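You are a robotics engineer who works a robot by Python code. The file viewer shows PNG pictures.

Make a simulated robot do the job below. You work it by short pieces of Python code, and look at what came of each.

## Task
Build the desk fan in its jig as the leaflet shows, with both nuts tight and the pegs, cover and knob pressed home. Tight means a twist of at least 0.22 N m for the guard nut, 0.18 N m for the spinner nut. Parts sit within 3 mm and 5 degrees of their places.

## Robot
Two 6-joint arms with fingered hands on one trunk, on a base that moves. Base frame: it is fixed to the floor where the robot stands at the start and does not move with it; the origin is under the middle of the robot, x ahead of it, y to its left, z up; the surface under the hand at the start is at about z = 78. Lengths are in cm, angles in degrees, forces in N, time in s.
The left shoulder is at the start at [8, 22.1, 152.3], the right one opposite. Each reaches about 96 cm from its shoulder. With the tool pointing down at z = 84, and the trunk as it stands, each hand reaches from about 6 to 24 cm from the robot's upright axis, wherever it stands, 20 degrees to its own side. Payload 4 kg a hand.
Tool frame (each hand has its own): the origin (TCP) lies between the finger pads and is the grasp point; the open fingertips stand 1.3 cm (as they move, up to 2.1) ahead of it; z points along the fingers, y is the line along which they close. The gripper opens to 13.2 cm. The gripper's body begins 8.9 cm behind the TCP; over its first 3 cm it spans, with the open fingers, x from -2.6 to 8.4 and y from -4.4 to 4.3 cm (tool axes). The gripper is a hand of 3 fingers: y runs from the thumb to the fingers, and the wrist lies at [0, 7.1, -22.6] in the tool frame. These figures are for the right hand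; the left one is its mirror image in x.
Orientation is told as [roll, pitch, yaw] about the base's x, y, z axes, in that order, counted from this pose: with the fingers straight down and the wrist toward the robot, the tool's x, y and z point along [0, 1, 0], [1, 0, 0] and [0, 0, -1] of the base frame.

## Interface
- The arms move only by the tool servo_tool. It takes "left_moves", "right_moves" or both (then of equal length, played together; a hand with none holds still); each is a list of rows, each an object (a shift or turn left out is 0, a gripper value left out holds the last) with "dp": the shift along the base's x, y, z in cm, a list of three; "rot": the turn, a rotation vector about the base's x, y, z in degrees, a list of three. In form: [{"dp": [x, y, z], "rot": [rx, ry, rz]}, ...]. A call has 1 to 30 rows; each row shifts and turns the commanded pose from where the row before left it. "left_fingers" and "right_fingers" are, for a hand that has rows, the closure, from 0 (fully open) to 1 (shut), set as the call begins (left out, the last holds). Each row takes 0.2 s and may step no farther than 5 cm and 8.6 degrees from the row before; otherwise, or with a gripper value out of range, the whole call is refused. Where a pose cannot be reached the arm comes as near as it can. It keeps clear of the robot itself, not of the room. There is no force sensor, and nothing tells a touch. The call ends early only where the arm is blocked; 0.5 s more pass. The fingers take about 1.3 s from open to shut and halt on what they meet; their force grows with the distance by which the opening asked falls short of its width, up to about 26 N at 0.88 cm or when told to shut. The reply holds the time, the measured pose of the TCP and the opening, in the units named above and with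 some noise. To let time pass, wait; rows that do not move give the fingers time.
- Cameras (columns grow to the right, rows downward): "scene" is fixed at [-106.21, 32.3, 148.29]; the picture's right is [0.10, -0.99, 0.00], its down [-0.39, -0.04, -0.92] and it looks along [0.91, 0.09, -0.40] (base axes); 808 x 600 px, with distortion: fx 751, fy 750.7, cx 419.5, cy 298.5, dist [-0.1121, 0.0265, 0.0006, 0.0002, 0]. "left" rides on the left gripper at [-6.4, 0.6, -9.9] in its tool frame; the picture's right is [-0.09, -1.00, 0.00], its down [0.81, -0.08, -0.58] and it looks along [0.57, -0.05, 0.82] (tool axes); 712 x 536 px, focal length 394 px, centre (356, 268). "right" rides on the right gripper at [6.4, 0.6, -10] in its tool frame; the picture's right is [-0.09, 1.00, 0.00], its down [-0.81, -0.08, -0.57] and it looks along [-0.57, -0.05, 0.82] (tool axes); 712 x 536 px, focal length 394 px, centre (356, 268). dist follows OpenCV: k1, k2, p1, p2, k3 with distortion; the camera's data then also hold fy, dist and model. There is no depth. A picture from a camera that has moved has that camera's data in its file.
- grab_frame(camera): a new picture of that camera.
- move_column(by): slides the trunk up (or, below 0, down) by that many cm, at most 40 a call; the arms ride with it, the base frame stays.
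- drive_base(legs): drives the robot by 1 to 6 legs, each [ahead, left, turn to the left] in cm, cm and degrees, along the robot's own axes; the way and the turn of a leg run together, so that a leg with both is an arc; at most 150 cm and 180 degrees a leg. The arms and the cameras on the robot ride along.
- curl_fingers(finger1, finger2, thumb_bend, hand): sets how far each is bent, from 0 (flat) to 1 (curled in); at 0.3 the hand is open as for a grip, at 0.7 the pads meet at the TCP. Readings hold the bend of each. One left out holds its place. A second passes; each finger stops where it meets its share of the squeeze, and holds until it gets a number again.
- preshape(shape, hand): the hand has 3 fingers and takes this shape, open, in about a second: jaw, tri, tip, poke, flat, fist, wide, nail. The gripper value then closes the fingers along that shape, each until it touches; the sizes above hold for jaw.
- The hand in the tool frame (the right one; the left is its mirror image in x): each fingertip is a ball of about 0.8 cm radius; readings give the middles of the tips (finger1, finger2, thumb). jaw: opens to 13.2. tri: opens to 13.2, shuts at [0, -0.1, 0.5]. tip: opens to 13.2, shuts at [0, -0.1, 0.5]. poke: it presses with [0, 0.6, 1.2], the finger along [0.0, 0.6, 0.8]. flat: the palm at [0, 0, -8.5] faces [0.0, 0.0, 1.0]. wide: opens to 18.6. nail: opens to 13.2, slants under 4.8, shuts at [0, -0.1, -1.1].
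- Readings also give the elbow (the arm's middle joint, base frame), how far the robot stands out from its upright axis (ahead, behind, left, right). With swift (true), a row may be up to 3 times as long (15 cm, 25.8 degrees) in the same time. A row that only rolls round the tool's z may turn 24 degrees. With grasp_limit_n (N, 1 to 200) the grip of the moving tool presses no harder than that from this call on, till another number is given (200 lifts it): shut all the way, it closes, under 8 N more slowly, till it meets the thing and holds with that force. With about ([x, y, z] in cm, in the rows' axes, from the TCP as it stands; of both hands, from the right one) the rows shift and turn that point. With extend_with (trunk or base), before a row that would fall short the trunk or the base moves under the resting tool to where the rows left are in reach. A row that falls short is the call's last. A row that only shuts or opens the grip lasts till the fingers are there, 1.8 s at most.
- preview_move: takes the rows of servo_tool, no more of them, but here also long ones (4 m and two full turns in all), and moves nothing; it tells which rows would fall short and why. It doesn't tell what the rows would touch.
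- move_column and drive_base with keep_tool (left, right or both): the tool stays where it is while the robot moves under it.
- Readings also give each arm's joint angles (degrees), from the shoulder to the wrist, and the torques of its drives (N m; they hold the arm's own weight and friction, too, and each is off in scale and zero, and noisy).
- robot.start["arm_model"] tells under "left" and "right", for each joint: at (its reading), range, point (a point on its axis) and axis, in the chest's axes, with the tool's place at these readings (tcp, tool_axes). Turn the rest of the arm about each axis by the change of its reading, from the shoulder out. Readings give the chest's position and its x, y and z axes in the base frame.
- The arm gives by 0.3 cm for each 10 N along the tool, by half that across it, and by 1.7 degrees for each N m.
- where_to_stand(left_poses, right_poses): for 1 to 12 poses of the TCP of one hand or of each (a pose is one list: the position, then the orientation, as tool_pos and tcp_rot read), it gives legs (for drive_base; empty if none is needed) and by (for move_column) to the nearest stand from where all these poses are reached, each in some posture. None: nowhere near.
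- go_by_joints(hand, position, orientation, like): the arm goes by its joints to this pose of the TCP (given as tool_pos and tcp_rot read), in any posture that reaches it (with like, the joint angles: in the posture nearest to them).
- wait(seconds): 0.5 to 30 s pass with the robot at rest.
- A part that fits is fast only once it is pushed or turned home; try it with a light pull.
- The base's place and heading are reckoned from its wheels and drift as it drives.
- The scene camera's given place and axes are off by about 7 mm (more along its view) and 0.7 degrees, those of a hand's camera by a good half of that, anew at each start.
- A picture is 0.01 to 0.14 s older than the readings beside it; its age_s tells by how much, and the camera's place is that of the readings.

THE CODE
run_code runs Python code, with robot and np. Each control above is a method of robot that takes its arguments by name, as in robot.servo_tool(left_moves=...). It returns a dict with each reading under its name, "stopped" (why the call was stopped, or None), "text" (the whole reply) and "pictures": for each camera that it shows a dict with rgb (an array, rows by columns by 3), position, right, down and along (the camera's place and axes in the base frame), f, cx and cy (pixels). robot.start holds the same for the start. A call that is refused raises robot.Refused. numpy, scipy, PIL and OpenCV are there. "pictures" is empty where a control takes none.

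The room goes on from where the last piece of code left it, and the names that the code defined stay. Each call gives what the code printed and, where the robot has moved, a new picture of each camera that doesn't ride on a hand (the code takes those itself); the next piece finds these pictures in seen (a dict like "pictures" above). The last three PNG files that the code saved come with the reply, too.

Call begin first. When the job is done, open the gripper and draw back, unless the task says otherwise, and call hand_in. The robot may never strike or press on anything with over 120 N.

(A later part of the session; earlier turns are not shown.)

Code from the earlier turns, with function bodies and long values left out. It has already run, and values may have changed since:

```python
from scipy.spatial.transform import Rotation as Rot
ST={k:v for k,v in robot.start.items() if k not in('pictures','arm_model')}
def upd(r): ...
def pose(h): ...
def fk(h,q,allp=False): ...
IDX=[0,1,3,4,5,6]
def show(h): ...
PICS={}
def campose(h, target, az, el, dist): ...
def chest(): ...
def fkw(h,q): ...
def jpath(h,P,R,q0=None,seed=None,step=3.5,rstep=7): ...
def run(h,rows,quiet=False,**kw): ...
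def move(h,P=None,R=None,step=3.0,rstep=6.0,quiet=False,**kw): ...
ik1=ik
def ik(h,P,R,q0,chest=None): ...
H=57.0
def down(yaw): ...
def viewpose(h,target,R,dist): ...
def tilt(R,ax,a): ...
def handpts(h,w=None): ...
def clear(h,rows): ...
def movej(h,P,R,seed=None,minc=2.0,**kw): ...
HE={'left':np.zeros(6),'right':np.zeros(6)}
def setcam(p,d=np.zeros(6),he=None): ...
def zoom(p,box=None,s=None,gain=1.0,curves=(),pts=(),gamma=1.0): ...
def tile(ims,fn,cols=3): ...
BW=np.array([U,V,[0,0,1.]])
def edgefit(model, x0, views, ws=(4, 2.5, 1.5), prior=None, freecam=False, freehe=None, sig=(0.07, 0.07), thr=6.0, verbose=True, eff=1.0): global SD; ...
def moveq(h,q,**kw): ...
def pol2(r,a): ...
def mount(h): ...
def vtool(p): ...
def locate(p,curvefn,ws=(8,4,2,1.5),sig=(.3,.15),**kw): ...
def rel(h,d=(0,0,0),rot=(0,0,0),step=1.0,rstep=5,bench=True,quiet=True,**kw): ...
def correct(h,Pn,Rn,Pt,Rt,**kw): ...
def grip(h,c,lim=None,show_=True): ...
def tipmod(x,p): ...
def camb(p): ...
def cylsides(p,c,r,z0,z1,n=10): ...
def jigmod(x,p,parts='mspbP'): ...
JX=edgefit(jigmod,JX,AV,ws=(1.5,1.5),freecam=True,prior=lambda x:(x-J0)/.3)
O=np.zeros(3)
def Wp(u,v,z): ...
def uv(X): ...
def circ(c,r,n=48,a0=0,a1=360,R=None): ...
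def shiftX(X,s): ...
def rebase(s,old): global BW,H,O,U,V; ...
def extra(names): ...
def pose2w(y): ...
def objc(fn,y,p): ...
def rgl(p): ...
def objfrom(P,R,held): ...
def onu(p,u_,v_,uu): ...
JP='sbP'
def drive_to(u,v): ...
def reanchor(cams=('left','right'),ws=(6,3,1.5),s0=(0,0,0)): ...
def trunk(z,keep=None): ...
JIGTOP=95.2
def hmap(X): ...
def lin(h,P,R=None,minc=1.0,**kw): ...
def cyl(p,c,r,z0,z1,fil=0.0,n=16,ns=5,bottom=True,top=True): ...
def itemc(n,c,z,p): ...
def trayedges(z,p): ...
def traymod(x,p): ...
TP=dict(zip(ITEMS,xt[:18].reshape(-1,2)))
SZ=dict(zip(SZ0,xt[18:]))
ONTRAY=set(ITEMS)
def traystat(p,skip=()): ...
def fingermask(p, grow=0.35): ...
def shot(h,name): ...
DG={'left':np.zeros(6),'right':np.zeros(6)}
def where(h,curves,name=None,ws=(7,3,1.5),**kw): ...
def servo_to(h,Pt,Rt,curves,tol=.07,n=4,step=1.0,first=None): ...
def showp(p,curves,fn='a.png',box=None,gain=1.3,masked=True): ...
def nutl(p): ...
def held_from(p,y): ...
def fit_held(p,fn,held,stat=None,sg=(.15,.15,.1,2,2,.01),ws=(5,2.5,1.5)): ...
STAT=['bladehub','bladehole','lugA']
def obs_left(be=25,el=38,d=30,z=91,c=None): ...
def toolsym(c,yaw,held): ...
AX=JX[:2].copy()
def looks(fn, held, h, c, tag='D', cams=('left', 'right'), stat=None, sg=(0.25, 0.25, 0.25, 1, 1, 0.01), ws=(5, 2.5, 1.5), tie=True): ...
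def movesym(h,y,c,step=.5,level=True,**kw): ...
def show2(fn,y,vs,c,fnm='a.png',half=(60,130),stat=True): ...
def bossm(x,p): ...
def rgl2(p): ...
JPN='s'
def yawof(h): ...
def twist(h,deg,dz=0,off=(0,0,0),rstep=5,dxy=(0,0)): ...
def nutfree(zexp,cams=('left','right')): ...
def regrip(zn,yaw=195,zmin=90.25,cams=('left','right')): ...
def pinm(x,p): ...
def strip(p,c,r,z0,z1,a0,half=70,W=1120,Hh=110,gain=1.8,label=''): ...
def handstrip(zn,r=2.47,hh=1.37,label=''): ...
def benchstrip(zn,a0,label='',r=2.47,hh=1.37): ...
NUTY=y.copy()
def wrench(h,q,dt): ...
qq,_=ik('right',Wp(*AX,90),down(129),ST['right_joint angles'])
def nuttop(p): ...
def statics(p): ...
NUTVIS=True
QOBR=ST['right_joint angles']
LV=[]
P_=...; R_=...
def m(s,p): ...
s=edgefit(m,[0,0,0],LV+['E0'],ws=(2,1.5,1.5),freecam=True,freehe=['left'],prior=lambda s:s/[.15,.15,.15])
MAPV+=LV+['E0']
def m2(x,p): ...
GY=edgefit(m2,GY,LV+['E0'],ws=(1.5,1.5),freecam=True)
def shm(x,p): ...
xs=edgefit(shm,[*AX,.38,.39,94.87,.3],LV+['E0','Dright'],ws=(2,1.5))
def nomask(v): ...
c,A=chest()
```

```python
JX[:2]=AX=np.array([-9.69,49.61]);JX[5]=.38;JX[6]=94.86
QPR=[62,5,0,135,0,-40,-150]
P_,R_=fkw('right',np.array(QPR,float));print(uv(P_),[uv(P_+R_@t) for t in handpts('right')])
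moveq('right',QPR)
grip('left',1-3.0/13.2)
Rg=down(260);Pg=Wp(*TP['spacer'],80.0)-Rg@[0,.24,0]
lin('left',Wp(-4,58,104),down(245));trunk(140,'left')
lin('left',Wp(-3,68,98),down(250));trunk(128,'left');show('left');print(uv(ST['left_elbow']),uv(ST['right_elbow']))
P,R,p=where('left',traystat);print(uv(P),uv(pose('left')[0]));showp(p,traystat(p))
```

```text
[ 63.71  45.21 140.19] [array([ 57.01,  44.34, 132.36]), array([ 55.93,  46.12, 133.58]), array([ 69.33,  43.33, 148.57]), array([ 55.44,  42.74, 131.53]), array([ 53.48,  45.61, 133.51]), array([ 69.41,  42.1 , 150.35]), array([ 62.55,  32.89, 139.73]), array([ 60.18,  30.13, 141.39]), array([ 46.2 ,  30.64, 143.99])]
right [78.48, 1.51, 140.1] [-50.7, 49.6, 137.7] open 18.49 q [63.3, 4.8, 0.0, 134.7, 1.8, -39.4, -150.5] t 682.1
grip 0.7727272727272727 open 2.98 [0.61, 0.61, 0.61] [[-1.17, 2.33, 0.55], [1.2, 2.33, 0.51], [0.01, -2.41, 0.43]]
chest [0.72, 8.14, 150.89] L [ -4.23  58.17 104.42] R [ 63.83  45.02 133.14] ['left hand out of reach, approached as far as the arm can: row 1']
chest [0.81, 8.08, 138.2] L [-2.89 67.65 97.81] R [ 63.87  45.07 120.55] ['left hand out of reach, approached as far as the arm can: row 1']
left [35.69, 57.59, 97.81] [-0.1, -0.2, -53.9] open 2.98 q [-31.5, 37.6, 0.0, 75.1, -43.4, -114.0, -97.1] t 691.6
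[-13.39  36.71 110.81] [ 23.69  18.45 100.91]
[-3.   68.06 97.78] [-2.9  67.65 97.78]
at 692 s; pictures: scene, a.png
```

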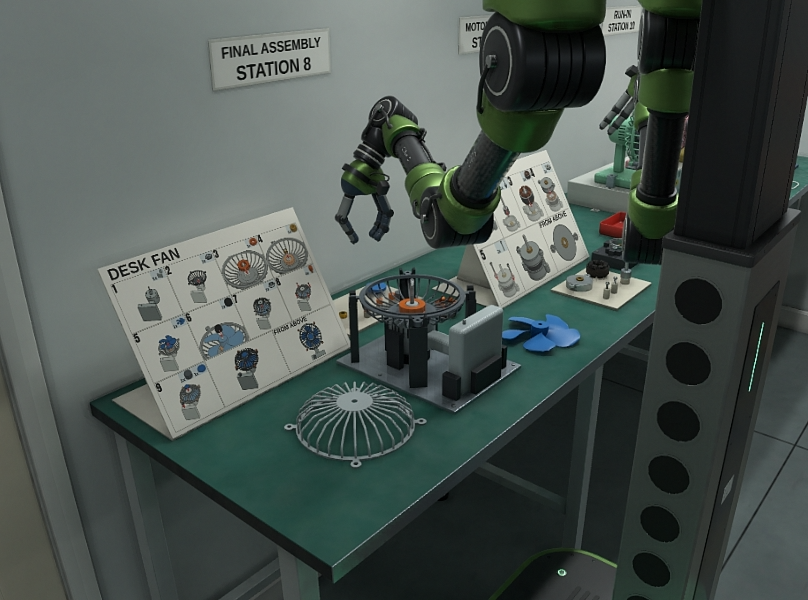

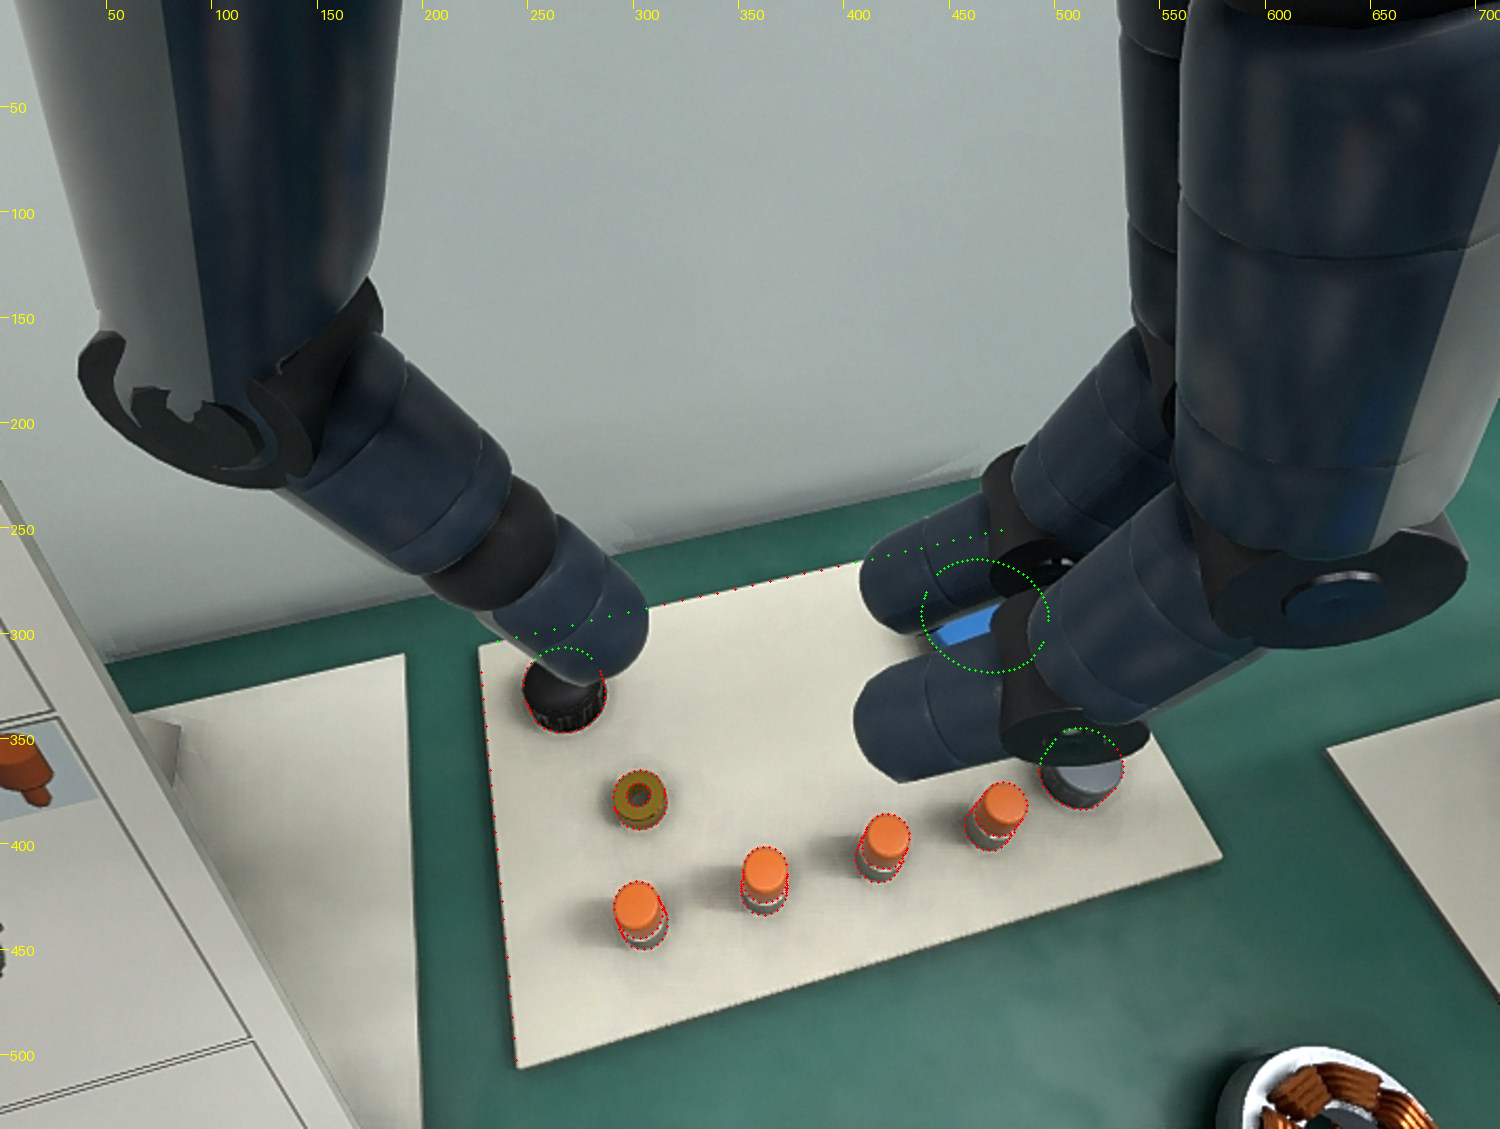

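```python
def obstacles():
    L=[[*AX,JIGTOP]]+[[*(AX+pol2(r,a)[:2]),z] for a in range(0,360,15) for r,z in OBSPROF]
    L+=[[u,v,92.8] for u in np.arange(-16,-3,2) for v in(33,36)]
    L+=[[u,62+(z-79)*.555,z] for u in np.arange(-55,-13,3.45) for z in np.arange(79,105.5,2.6)]
    L+=[[u,48+(z-79)*.555,z] for u in np.arange(25,67,3.5) for z in np.arange(79,105.5,2.6)]
    return np.array(L)
OBSPROF=[(11,92.3)]
def armclear(h,q,ch=None):
    c,A=ch or chest();_,_,pts=fk(h,np.array(q,float),True);pts=[uv(A@p_+c) for p_ in pts];P,R=fk(h,np.array(q,float));P=A@P+c;R=A@R
    palm=uv(P+R@[0,1,-12.5]);ob=obstacles();out=[]
    for a,b,r in((pts[2],pts[3],6.2),(pts[3],pts[4],5.5),(pts[4],pts[5],5.2),(pts[5],palm,4.6)):
        S_=np.linspace(a,b,12);out.append(min(np.linalg.norm(S_[:,None]-ob[None],axis=2).min(),84-S_[:,1].max())-r)
    return np.array(out)
c,A=chest()
for cz in(132,130,128):
    ch=(np.r_[c[:2],cz],A);q_,e=ik('left',Pg,Rg,ST['left_joint angles'],ch);print(cz,q_,e,armclear('left',q_,ch))
ch=(np.r_[c[:2],130],A);print(armclear('left',ST['left_joint angles'],ch),armclear('right',ST['right_joint angles'],ch))
trunk(130)
move('left',Pg+Wp(.7,0,5)-O,Rg,step=1.5,quiet=True);move('left',Pg+[0,0,2.5]-DG['left'][:3],Rg,step=1.5)
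P,R,p=where('left',traystat);print(uv(P),uv(Pg));showp(p,traystat(p))
```

```text
132 [-26.29  45.3    0.    41.41 -38.46 -97.35 -75.76] 4.5788209550218524e-11 [9.97 3.32 3.62 4.55]
130 [ -26.28   44.52    0.     46.21  -38.85 -100.49  -78.31] 8.696490483107522e-14 [7.56 1.7  2.   4.55]
128 [ -26.28   44.18    0.     50.18  -39.33 -103.3   -80.65] 1.900971801612796e-14 [5.39 0.27 0.57 4.55]
[3.72 3.53 3.83 8.35] [25.17 26.09 26.43 24.06]
chest [0.82, 8.11, 129.92] L [-2.99 67.87 89.52] R [ 63.87  44.96 112.4 ] []
left [35.95, 63.25, 82.5] [0.0, -0.3, -44.3] open 2.98 q [-26.7, 43.0, 0.0, 53.4, -39.5, -104.8, -81.8] t 696.4
[-5.9  72.9  82.44] [-5.89 72.78 80.  ]
at 697 s; pictures: scene, a.png
```

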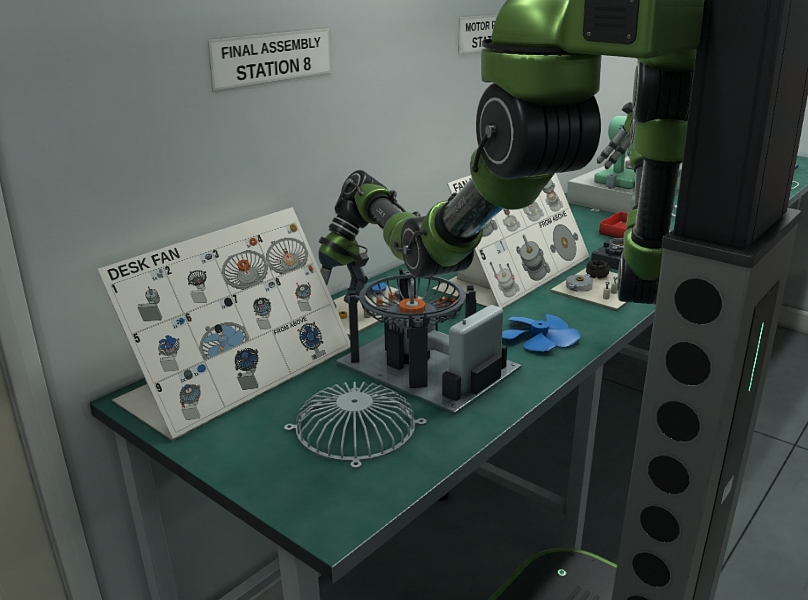

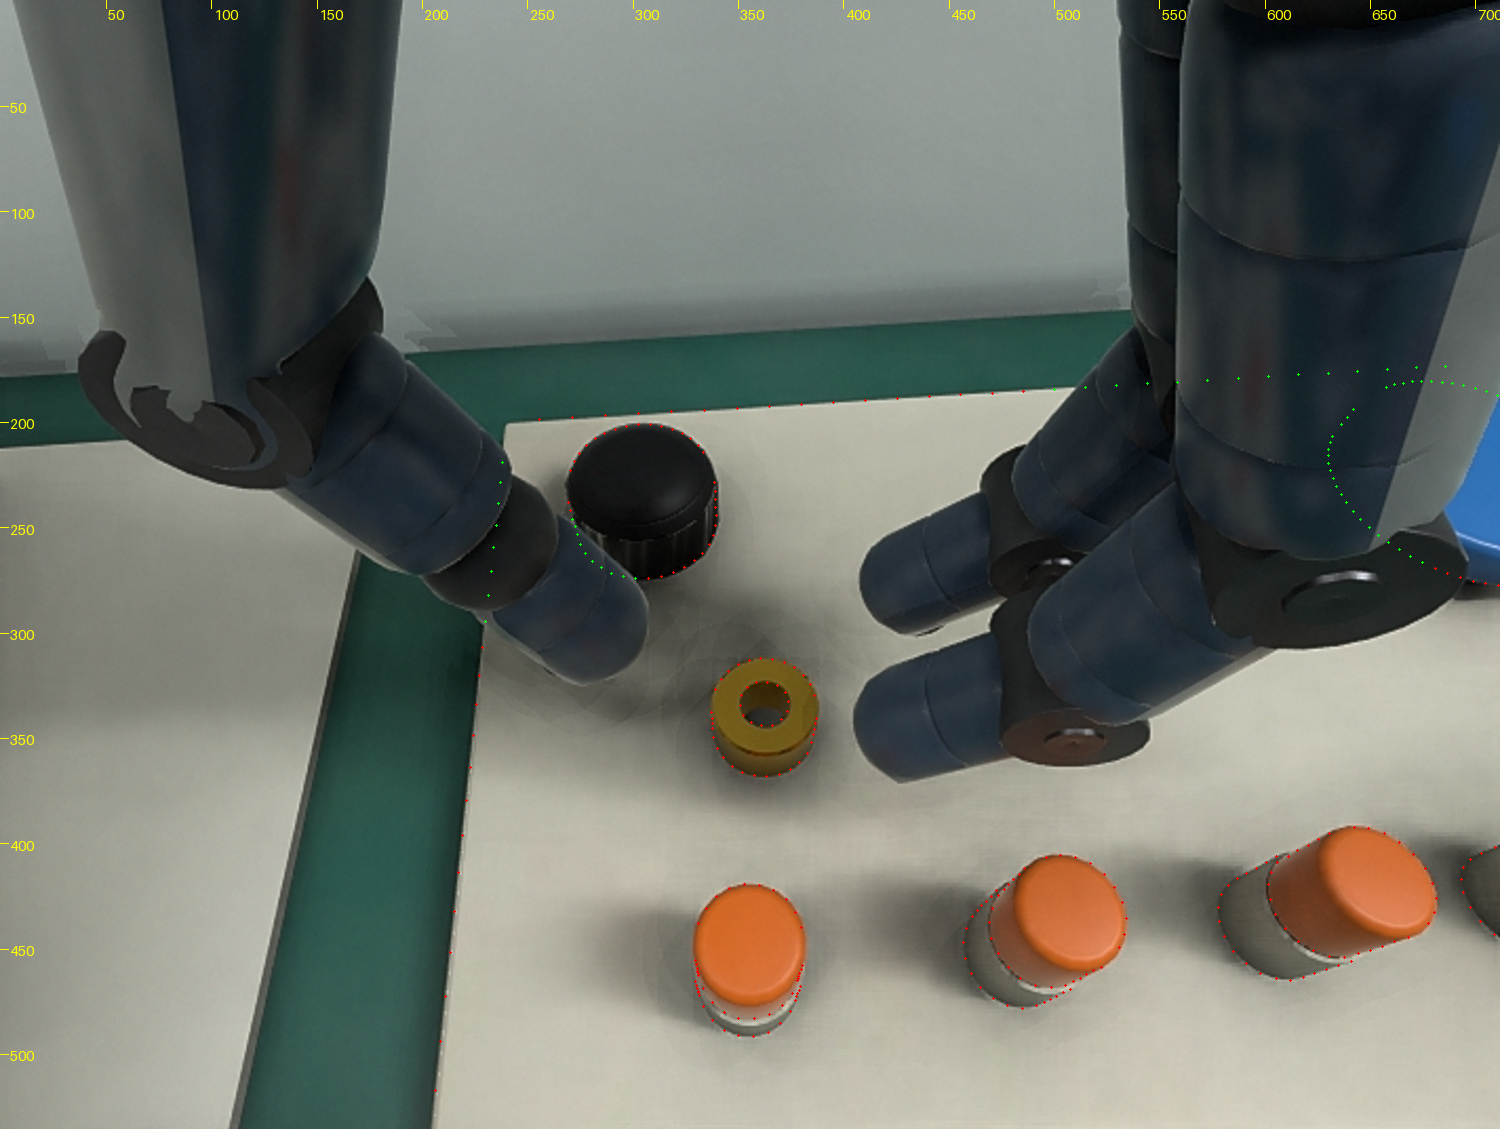

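```python
trunk(132,'left')
Pg=Wp(*TP['spacer'],79.97)-Rg@[-.06,.24,0]
P,R,p=servo_to('left',Pg+[0,0,.6],Rg,traystat,step=.7,n=3)
P,R,p=servo_to('left',Pg,Rg,traystat,step=.3,n=3,first=(P,R,p))
print(ST['left_fingertips'],ST['left_joint torques'])
grip('left',1,lim=4);upd(robot.wait(seconds=1));print(ST['left_fingertips'],ST['left_opening'])
ONTRAY.discard('spacer')
SPH=SZ['sp_z']-SZ['zt']
def spl(p): return cyl(p,[0,0],SZ['sp_r'],0,SPH,.08,16,4)+[circ([0,0,SPH],SZ['sp_ri'],20)]
P,R,p=where('left',traystat)
HELD,y=fit_held(p,spl,held_from(p,np.r_[TP['spacer'],SZ['zt'],0,0,0]),traystat,sg=(.15,.15,.05,3,3,.01))
showp(p,objc(spl,y,p),box=(250,200,470,400))
```

```text
chest [0.69, 8.13, 132.13] L [-6.   72.57 82.47] R [ 63.77  45.1  114.35] []
 err [0.   0.13 1.89] [ 0.12 -0.54 -0.49]
 err [ 0.07 -0.04  0.04] [0.13 0.37 0.22]
 err [-0.04  0.02 -0.05] [-0.   -0.33  0.19]
 err [-0.04  0.02  0.55] [-0.   -0.33  0.19]
 err [0.05 0.01 0.21] [ 0.1   0.29 -0.3 ]
 err [0.03 0.04 0.22] [-0.11 -0.04  0.06]
[[-1.17, 2.33, 0.55], [1.2, 2.33, 0.51], [0.01, -2.41, 0.43]] [-0.08, 16.76, 0.32, 4.29, 0.15, 0.4, 0.22]
grip 1 open 1.47 [0.67, 0.62, 0.66] [[-1.17, 1.34, 0.51], [1.22, 2.14, 0.53], [0.02, -1.47, 0.41]]
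[[-1.23, 1.21, 0.47], [1.15, 1.44, 0.59], [-0.06, -1.44, 0.44]] 1.04
n [216] med [0.29]
held [-0.16 -0.17  1.58] axis [ -2.15  -0.8  -57.25] pose [-5.77 72.72 78.67  2.1  -1.72  0.  ]
at 707 s; pictures: scene, a.png
```

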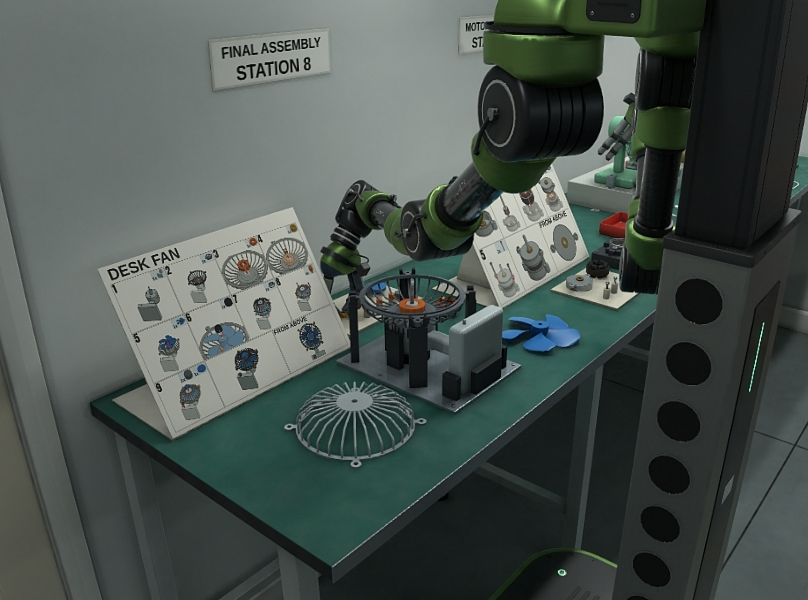

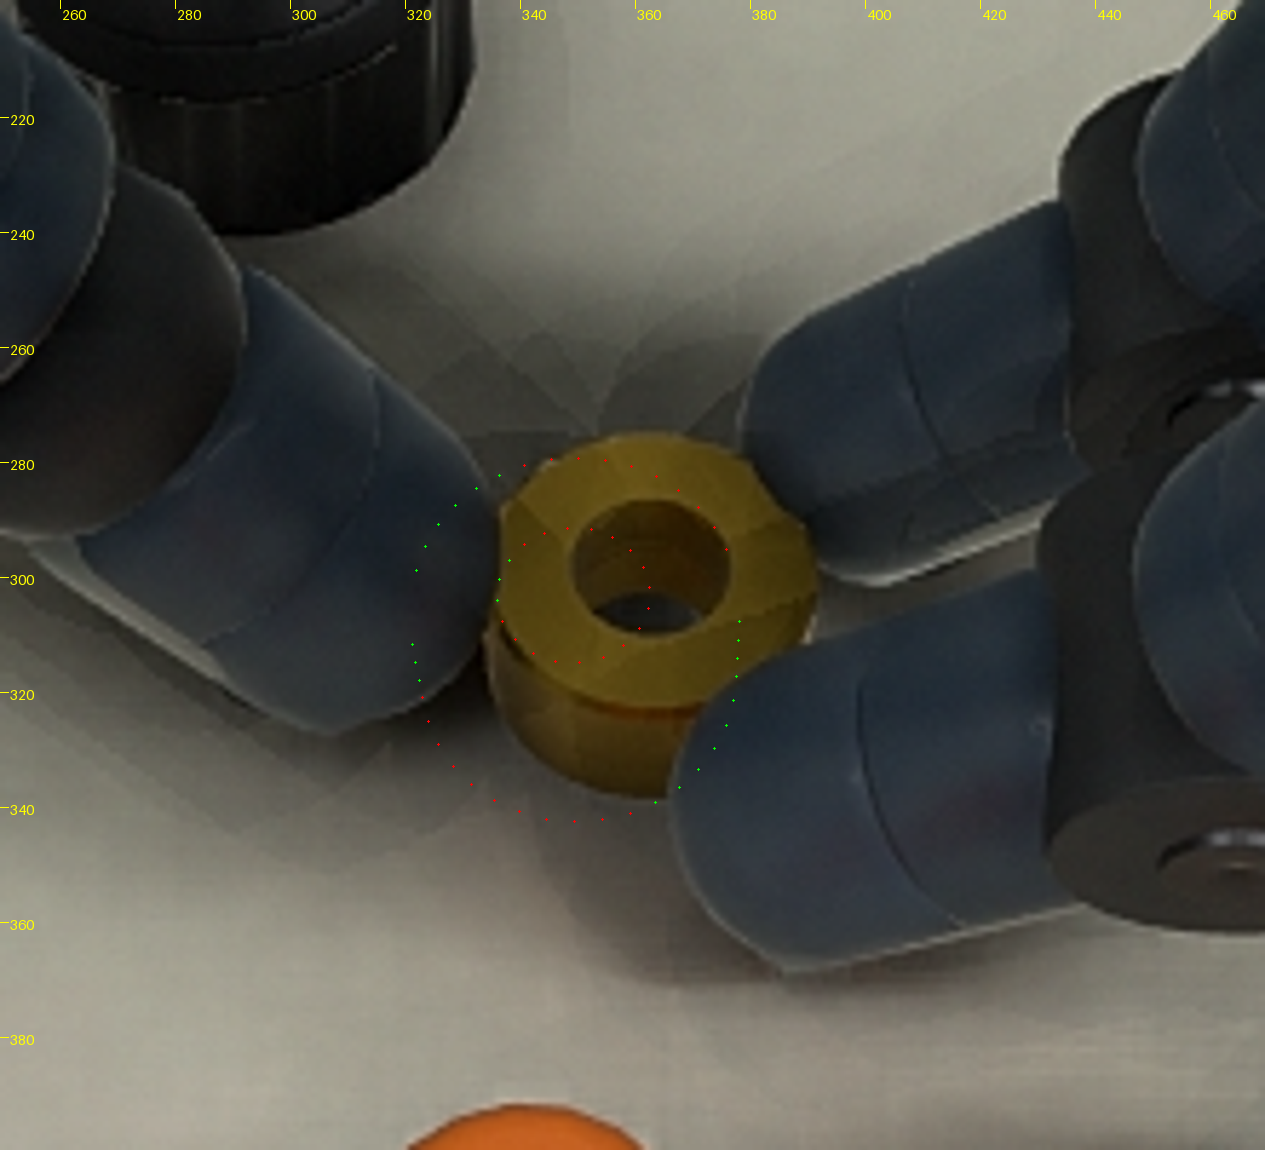

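```python
import inspect
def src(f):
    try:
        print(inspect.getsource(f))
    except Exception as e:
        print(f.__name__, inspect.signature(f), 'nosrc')
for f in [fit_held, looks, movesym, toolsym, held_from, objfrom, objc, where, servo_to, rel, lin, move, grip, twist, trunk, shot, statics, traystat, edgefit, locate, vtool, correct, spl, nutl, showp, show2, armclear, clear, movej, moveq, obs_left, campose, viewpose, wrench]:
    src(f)
print(HELD)
```

```text
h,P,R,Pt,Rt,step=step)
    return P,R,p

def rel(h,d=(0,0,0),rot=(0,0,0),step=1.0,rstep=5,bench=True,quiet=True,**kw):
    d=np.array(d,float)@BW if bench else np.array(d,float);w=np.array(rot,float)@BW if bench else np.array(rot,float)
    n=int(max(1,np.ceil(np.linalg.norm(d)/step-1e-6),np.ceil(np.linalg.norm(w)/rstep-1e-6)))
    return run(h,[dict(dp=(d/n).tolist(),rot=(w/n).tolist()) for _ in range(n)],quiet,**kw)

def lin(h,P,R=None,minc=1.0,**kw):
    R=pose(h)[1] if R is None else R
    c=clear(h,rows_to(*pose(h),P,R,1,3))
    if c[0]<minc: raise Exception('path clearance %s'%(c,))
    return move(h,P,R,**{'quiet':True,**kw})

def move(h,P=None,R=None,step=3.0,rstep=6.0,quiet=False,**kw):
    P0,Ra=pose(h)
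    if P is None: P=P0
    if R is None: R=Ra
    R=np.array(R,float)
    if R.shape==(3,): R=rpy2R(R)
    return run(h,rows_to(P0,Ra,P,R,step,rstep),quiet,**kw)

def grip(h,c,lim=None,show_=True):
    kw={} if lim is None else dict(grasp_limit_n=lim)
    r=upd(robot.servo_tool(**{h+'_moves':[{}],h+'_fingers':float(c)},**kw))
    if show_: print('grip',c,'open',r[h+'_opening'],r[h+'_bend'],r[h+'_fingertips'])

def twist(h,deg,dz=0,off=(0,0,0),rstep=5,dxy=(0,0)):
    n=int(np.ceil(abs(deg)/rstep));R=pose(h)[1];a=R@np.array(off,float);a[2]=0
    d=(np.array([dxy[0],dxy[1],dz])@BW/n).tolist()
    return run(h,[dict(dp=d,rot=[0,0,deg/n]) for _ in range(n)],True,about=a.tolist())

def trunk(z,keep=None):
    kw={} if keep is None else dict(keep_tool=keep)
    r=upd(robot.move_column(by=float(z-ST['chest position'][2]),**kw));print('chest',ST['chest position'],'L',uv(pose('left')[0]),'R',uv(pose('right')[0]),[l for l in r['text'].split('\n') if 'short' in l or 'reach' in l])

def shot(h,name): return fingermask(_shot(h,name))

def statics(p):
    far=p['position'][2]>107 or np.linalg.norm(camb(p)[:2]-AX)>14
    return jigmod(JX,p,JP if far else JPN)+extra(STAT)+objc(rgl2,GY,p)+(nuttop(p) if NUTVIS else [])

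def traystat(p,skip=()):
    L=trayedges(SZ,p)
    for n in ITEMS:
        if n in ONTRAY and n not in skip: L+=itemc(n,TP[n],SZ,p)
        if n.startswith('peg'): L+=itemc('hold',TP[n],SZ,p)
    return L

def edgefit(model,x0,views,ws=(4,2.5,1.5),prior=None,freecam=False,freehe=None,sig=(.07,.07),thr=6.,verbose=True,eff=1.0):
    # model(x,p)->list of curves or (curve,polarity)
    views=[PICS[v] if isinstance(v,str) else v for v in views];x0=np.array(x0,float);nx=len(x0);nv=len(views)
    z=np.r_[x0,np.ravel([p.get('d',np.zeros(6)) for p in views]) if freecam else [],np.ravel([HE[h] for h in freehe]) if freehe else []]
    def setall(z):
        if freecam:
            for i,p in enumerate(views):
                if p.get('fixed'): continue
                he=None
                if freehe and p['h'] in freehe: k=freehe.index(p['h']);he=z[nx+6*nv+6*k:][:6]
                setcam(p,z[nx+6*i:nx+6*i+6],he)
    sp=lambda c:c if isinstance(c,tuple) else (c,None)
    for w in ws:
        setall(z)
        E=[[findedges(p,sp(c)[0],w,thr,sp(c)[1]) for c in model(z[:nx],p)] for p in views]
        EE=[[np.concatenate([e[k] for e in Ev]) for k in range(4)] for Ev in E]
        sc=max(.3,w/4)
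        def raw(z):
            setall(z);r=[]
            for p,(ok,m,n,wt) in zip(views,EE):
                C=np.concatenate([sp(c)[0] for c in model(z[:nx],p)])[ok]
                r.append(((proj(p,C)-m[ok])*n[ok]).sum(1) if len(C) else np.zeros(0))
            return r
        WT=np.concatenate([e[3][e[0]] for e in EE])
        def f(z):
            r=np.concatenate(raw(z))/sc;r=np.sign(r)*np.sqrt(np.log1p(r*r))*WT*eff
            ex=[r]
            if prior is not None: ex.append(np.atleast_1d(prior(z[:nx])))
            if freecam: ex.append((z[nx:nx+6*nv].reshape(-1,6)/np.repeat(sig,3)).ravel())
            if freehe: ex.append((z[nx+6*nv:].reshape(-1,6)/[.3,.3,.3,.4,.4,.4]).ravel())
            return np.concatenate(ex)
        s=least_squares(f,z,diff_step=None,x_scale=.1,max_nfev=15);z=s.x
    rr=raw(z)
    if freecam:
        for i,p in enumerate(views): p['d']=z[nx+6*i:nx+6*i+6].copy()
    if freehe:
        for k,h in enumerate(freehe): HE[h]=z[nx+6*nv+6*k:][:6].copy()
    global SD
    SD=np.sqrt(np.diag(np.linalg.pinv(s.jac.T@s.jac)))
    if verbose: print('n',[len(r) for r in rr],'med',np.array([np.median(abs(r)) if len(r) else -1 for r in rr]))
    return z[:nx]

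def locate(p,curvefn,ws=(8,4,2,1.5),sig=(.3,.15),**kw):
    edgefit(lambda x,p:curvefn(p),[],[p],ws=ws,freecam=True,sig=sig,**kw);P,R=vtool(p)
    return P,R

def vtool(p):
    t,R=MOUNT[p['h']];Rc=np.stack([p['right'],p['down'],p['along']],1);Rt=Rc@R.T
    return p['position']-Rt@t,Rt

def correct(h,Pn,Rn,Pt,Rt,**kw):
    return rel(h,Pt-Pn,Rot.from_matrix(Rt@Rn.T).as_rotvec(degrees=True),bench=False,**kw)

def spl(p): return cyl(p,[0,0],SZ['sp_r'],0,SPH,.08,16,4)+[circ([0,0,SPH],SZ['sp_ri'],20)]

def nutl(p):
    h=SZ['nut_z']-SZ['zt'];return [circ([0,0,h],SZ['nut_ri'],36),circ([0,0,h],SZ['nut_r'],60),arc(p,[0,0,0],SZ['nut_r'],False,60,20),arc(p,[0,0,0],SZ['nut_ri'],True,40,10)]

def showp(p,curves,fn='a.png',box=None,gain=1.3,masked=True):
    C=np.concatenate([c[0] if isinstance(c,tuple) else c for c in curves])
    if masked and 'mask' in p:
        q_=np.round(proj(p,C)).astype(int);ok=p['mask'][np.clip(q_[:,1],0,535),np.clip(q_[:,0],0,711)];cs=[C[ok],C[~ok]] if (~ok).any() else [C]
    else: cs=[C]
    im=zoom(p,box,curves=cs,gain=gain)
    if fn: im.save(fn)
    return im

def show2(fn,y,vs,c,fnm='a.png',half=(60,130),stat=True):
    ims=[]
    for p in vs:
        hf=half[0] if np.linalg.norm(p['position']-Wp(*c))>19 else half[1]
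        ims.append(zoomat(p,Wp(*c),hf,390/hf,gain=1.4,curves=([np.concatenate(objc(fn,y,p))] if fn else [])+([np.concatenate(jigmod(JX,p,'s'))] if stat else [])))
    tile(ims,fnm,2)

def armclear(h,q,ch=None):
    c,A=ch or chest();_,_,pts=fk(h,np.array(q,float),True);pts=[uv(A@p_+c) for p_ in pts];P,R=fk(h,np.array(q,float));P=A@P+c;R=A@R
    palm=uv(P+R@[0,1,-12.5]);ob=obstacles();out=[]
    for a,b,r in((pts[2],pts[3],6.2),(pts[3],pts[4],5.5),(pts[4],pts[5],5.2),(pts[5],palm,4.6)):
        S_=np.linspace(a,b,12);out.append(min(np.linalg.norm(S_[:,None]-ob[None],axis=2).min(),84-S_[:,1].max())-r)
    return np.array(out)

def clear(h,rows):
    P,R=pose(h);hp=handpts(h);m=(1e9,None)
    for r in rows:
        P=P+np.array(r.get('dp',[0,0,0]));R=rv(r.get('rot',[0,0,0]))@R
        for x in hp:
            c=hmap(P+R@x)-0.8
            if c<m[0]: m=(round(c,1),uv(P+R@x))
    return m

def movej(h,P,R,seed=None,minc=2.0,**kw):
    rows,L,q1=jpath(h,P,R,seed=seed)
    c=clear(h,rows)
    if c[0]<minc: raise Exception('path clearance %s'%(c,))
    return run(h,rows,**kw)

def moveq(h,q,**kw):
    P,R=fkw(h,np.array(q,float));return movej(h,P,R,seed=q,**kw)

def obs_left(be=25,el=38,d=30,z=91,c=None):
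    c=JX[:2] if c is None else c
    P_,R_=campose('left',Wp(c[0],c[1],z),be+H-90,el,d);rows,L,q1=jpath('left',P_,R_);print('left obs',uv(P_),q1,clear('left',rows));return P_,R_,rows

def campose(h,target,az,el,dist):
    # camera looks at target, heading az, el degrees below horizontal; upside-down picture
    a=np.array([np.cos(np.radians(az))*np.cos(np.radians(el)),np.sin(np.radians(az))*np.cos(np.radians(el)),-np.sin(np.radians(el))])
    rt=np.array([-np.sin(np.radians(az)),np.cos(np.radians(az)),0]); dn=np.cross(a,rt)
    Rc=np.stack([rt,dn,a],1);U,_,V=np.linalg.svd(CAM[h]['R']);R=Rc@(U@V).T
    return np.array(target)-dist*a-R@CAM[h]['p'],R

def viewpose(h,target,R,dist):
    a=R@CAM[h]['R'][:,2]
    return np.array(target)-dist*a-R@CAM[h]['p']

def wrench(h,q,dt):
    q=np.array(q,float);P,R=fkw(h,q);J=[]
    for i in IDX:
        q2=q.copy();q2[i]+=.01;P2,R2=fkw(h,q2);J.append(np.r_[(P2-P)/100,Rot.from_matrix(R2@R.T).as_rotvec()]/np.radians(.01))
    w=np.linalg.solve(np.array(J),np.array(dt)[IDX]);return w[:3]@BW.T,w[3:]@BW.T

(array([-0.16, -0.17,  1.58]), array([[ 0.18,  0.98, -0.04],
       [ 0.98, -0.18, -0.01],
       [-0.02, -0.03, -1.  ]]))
at 707 s; pictures: none, as the robot has not moved
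```

```python
rel('left',(0,0,1.6),step=.4)
p=shot('left','sp1');p['d']=DG['left'].copy();setcam(p,p['d'])
locate(p,traystat,verbose=False)
print(uv(vtool(p)[0]),ST['left_opening'],ST['left_fingertips'])
R_=vtool(p)[1]
held=(np.array([0,.2,1.5]),R_.T@pose2w(np.zeros(6))[1])
HELD,y=fit_held(p,spl,held,sg=(.15,.15,.05,2,2,.01),ws=(6,3,1.5))
tile([zoom(p,(262,200,462,400),3.8,gain=1.4),zoom(p,(262,200,462,400),3.8,gain=1.4,curves=[np.concatenate(objc(spl,y,p))])],'a.png',2)
```

```text
[-5.94 72.86 81.37] 0.96 [[-1.2, 1.06, 0.44], [1.27, 1.27, 0.46], [0.05, -1.37, 0.39]]
n [36] med [0.16]
held [-0.03  0.15  1.49] axis [ -0.42   0.63 -57.3 ] pose [-5.79 72.8  79.88  0.31  0.37  0.  ]
at 708 s; pictures: scene, a.png
```

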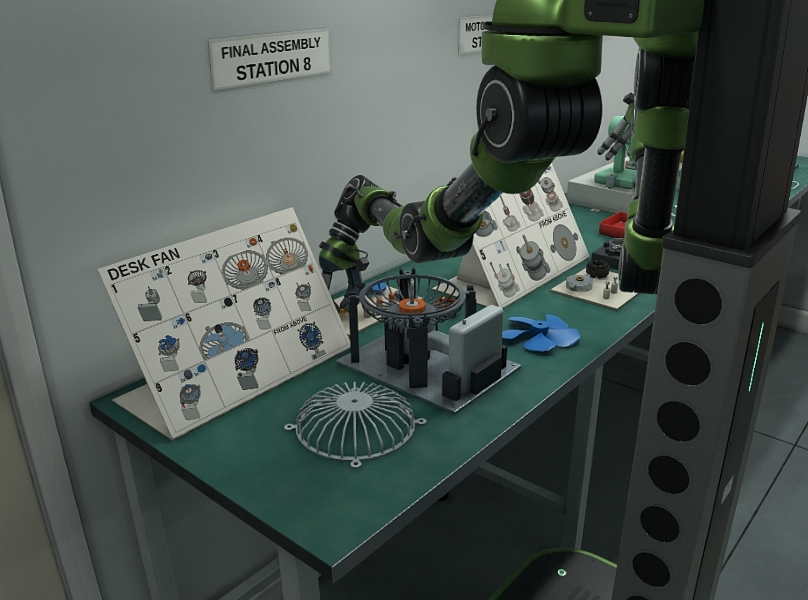

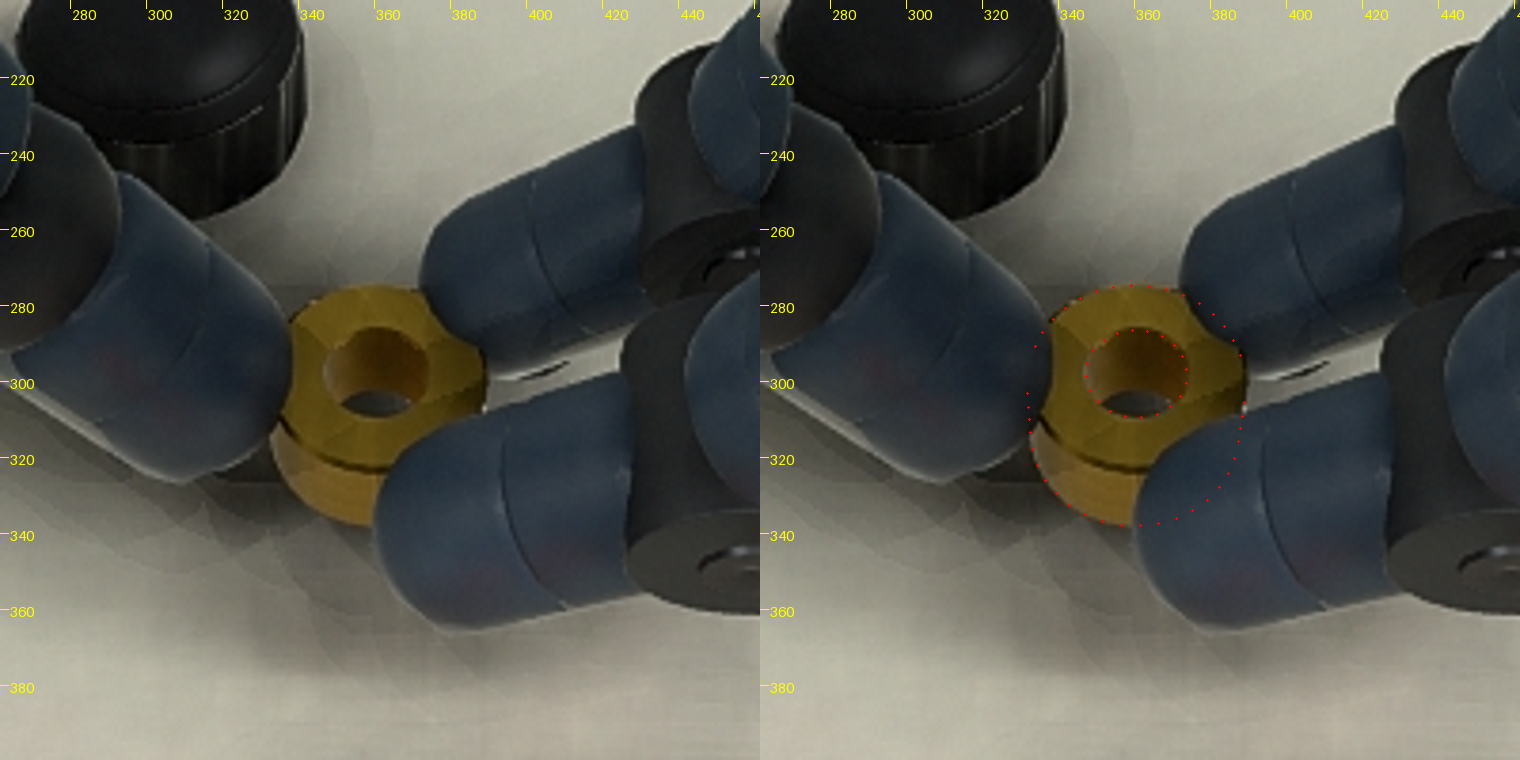

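```python
rel('left',(0,0,3),step=.8)
p=shot('left','sp2');p['d']=DG['left'].copy();setcam(p,p['d'])
H2,y=fit_held(p,spl,HELD,sg=(.15,.15,.05,2,2,.01),ws=(4,2,1.5));print(ST['left_opening'],ST['left_fingertips'])
print(uv(pose('left')[0]),yawof('left'),ST['chest position'],ST['left_joints'] if 'left_joints' in ST else [k for k in ST])
tile([zoom(p,(262,200,462,400),3.8,gain=1.4,curves=[np.concatenate(objc(spl,y,p))])],'a.png',2)
```

```text
n [36] med [0.22]
held [-0.02  0.15  1.46] axis [ -1.79   0.36 -57.27] pose [-5.89 72.75 82.92  1.62  0.26  0.04]
0.96 [[-1.2, 1.06, 0.44], [1.27, 1.27, 0.46], [0.05, -1.37, 0.39]]
[-6.09 72.51 84.22] 260.1457361631783 [0.77, 8.26, 132.06] ['stopped', 'text', 't', 'left_tool_pos', 'left_tcp_rot', 'left_opening', 'left_shape', 'left_bend', 'left_fingertips', 'left_joint angles', 'left_joint torques', 'left_elbow', 'right_tool_pos', 'right_tcp_rot', 'right_opening', 'right_shape', 'right_bend', 'right_fingertips', 'right_joint angles', 'right_joint torques', 'right_elbow', 'trunk travel left (down, up)', 'robot x, y, heading', 'stands out', 'chest position', 'chest axes', "left joints allow a turn about the tool's z of", 'left hand out of reach, approached as far as the arm can', "right joints allow a turn about the tool's z of"]
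at 710 s; pictures: scene, a.png
```

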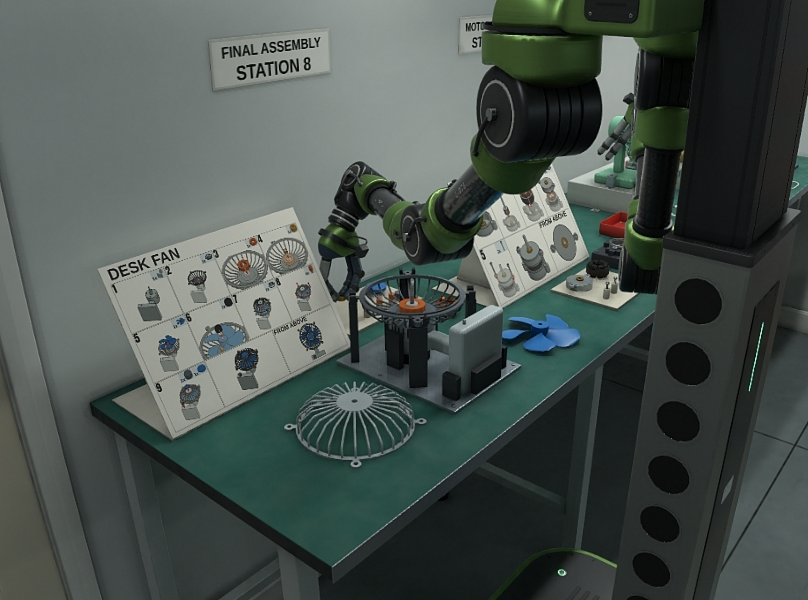

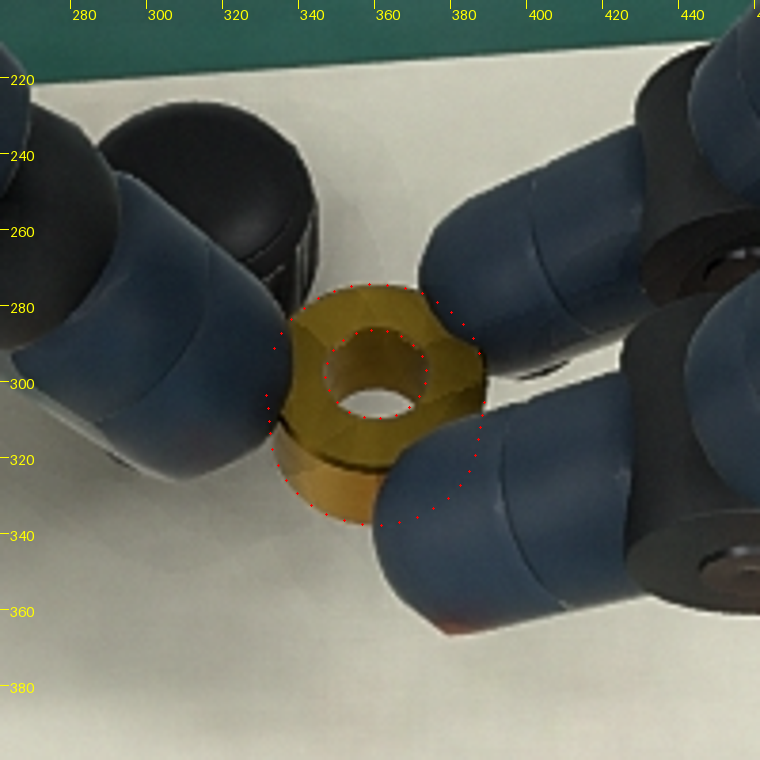

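```python
trunk(158)
P_,R_=toolsym([*AX,100],235,HELD)
rows,L,q1=jpath('left',P_,R_);print(q1,clear('left',rows),len(rows))
lin('left',P_,R_,step=2.0,rstep=4)
print(uv(pose('left')[0]),yawof('left'),ST['left_joint angles'],ST['left_opening'])
print(QOBR,ST['right_joint angles'])
Pr,Rr=campose('right',Wp(*AX,91),156+H-90,36,34)
rows,L,q1=jpath('right',Pr,Rr,seed=QOBR);print(uv(Pr),q1,clear('right',rows),len(rows))
```

```text
chest [0.88, 8.27, 158.04] L [ -5.96  72.36 110.21] R [ 63.8   45.01 140.3 ] []
[-36.09   0.5    0.   101.74 -39.94 -99.96 -97.66] (np.float64(4.8), array([ -8.14,  50.01, 100.84])) 8
[ -9.86  49.84 101.44] 235.1457361631783 [-36.2, 0.9, 0.0, 101.5, -40.1, -100.5, -97.8] 0.86
[-18.3, -31.4, 0.0, 130.0, -15.0, -55.4, -132.3] [63.2, 4.8, 0.0, 134.6, 1.7, -39.2, -150.5]
[  6.92  42.25 103.63] [ -19.61  -30.21    0.    128.24  -16.26  -55.46 -130.06] (np.float64(9.0), array([ 23.3 ,  61.5 , 114.94])) 26
at 717 s; pictures: scene
```

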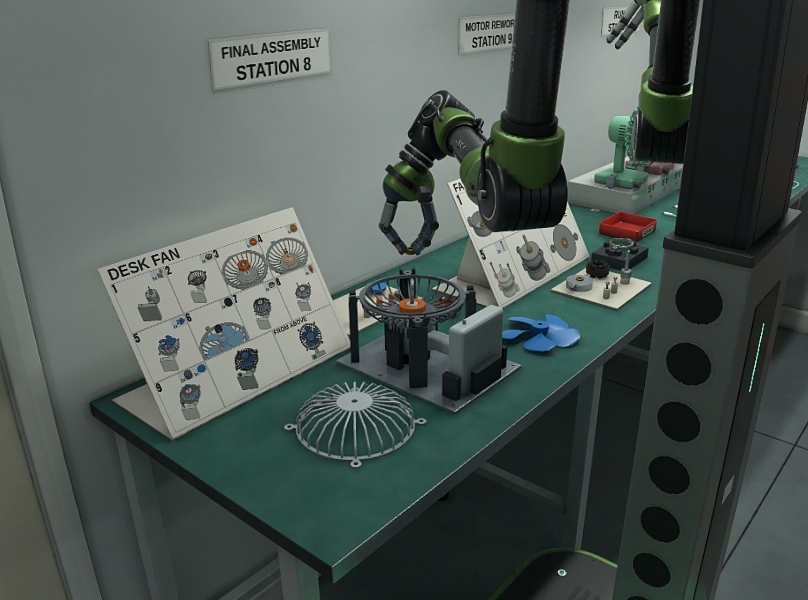

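```python
p=shot('left','sp3');p['d']=DG['left'].copy();setcam(p,p['d'])
H2,y=fit_held(p,spl,HELD,sg=(.15,.15,.05,2,2,.01),ws=(4,2,1.5));print(ST['left_opening'],ST['left_fingertips'])
run('right',rows,True);print(uv(pose('right')[0]),ST['right_joint angles'])
pr=shot('right','sp3r')
tile([zoom(p,(262,200,462,400),3.8,gain=1.4,curves=[np.concatenate(objc(spl,y,p))]),zoom(pr,None,1,gain=1.3)],'a.png',2)
```

```text
n [30] med [0.16]
held [-0.04  0.19  1.45] axis [ -1.08  -1.3  -57.28] pose [ -9.77  49.92 100.09  -0.08  -2.18 -24.93]
0.86 [[-1.18, 0.95, 0.5], [1.18, 1.2, 0.65], [-0.03, -1.41, 0.4]]
[  6.75  42.41 103.84] [-19.1, -30.7, 0.0, 129.1, -15.5, -55.5, -131.0]
at 724 s; pictures: scene, a.png
```

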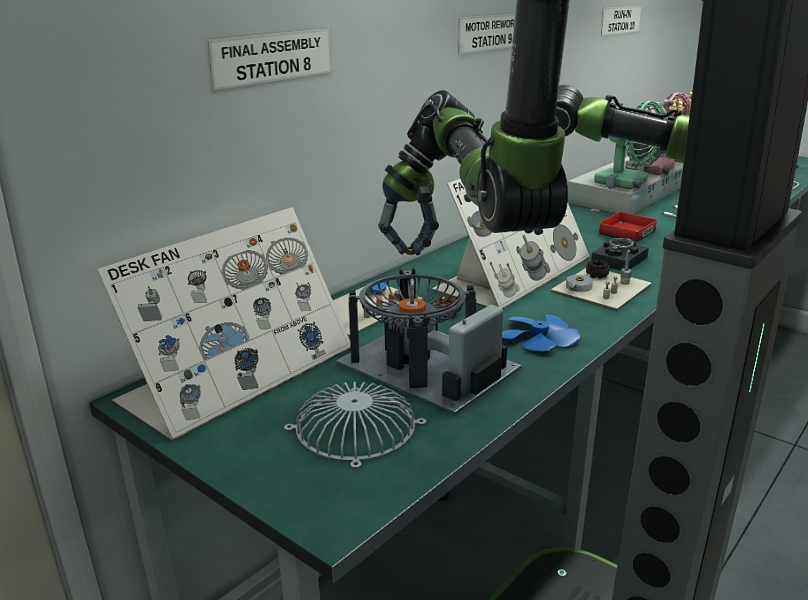

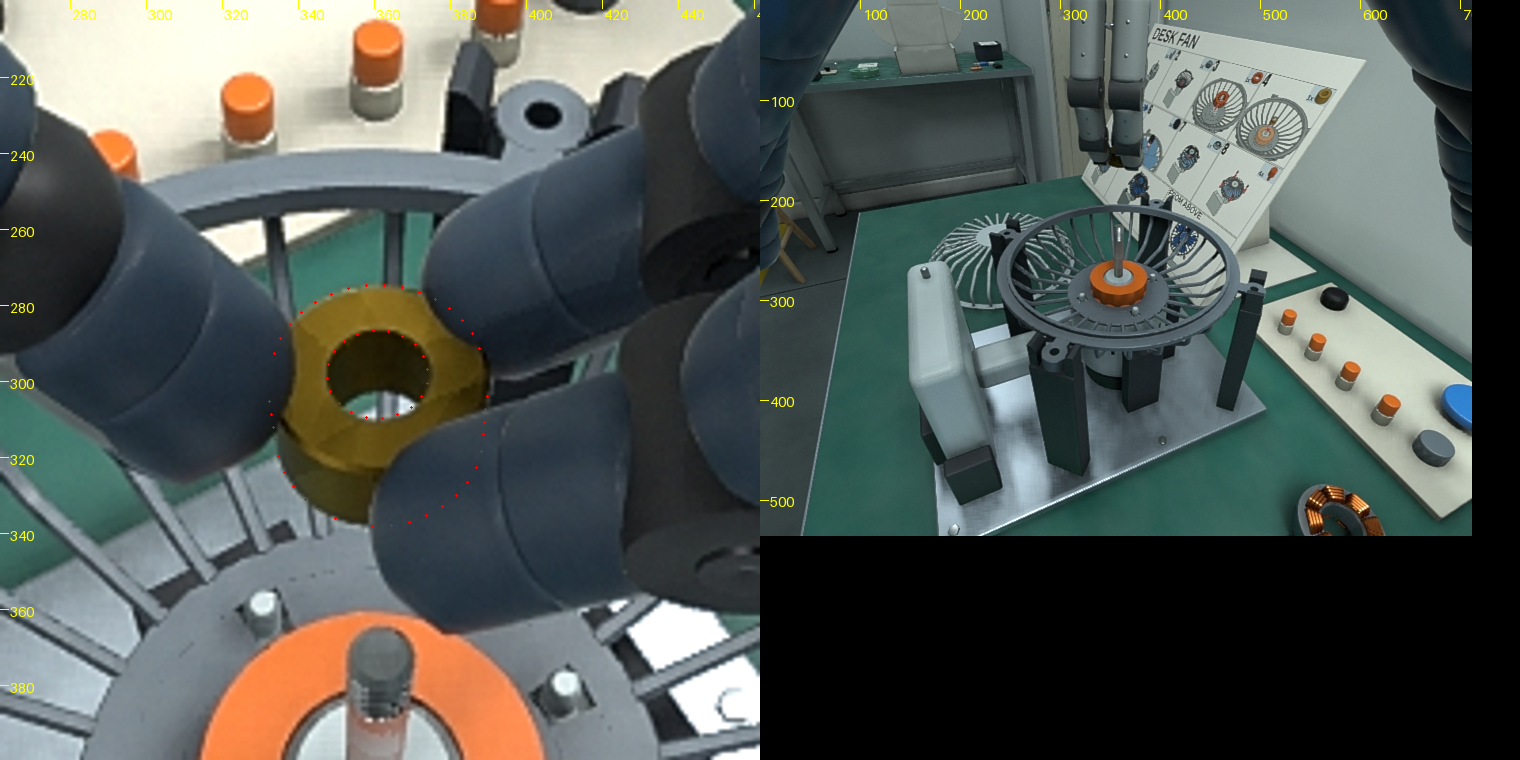

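```python
HELD=((HELD[0]+H2[0])/2,HELD[1])
P,R,p=where('left',statics);print(uv(P),uv(pose('left')[0]))
Pt,Rt=toolsym([*AX,95.9],235,HELD)
correct('left',P,R,Pt,Rt,step=.8)
y,vs=looks(spl,HELD,'left',[*AX,95.9],sg=(.12,.12,.1,1,1,.01))
show2(spl,y,vs,[*AX,95.5],half=(40,80))
```

```text
[ -9.98  49.89 101.58] [ -9.99  49.81 101.45]
part [-9.55 49.76 96.  ] off [0.14 0.15 0.1 ] lean [0.04 0.02] | by hand [0.11 0.12 0.14] sd [0.01 0.01 0.01]
at 727 s; pictures: scene, a.png
```

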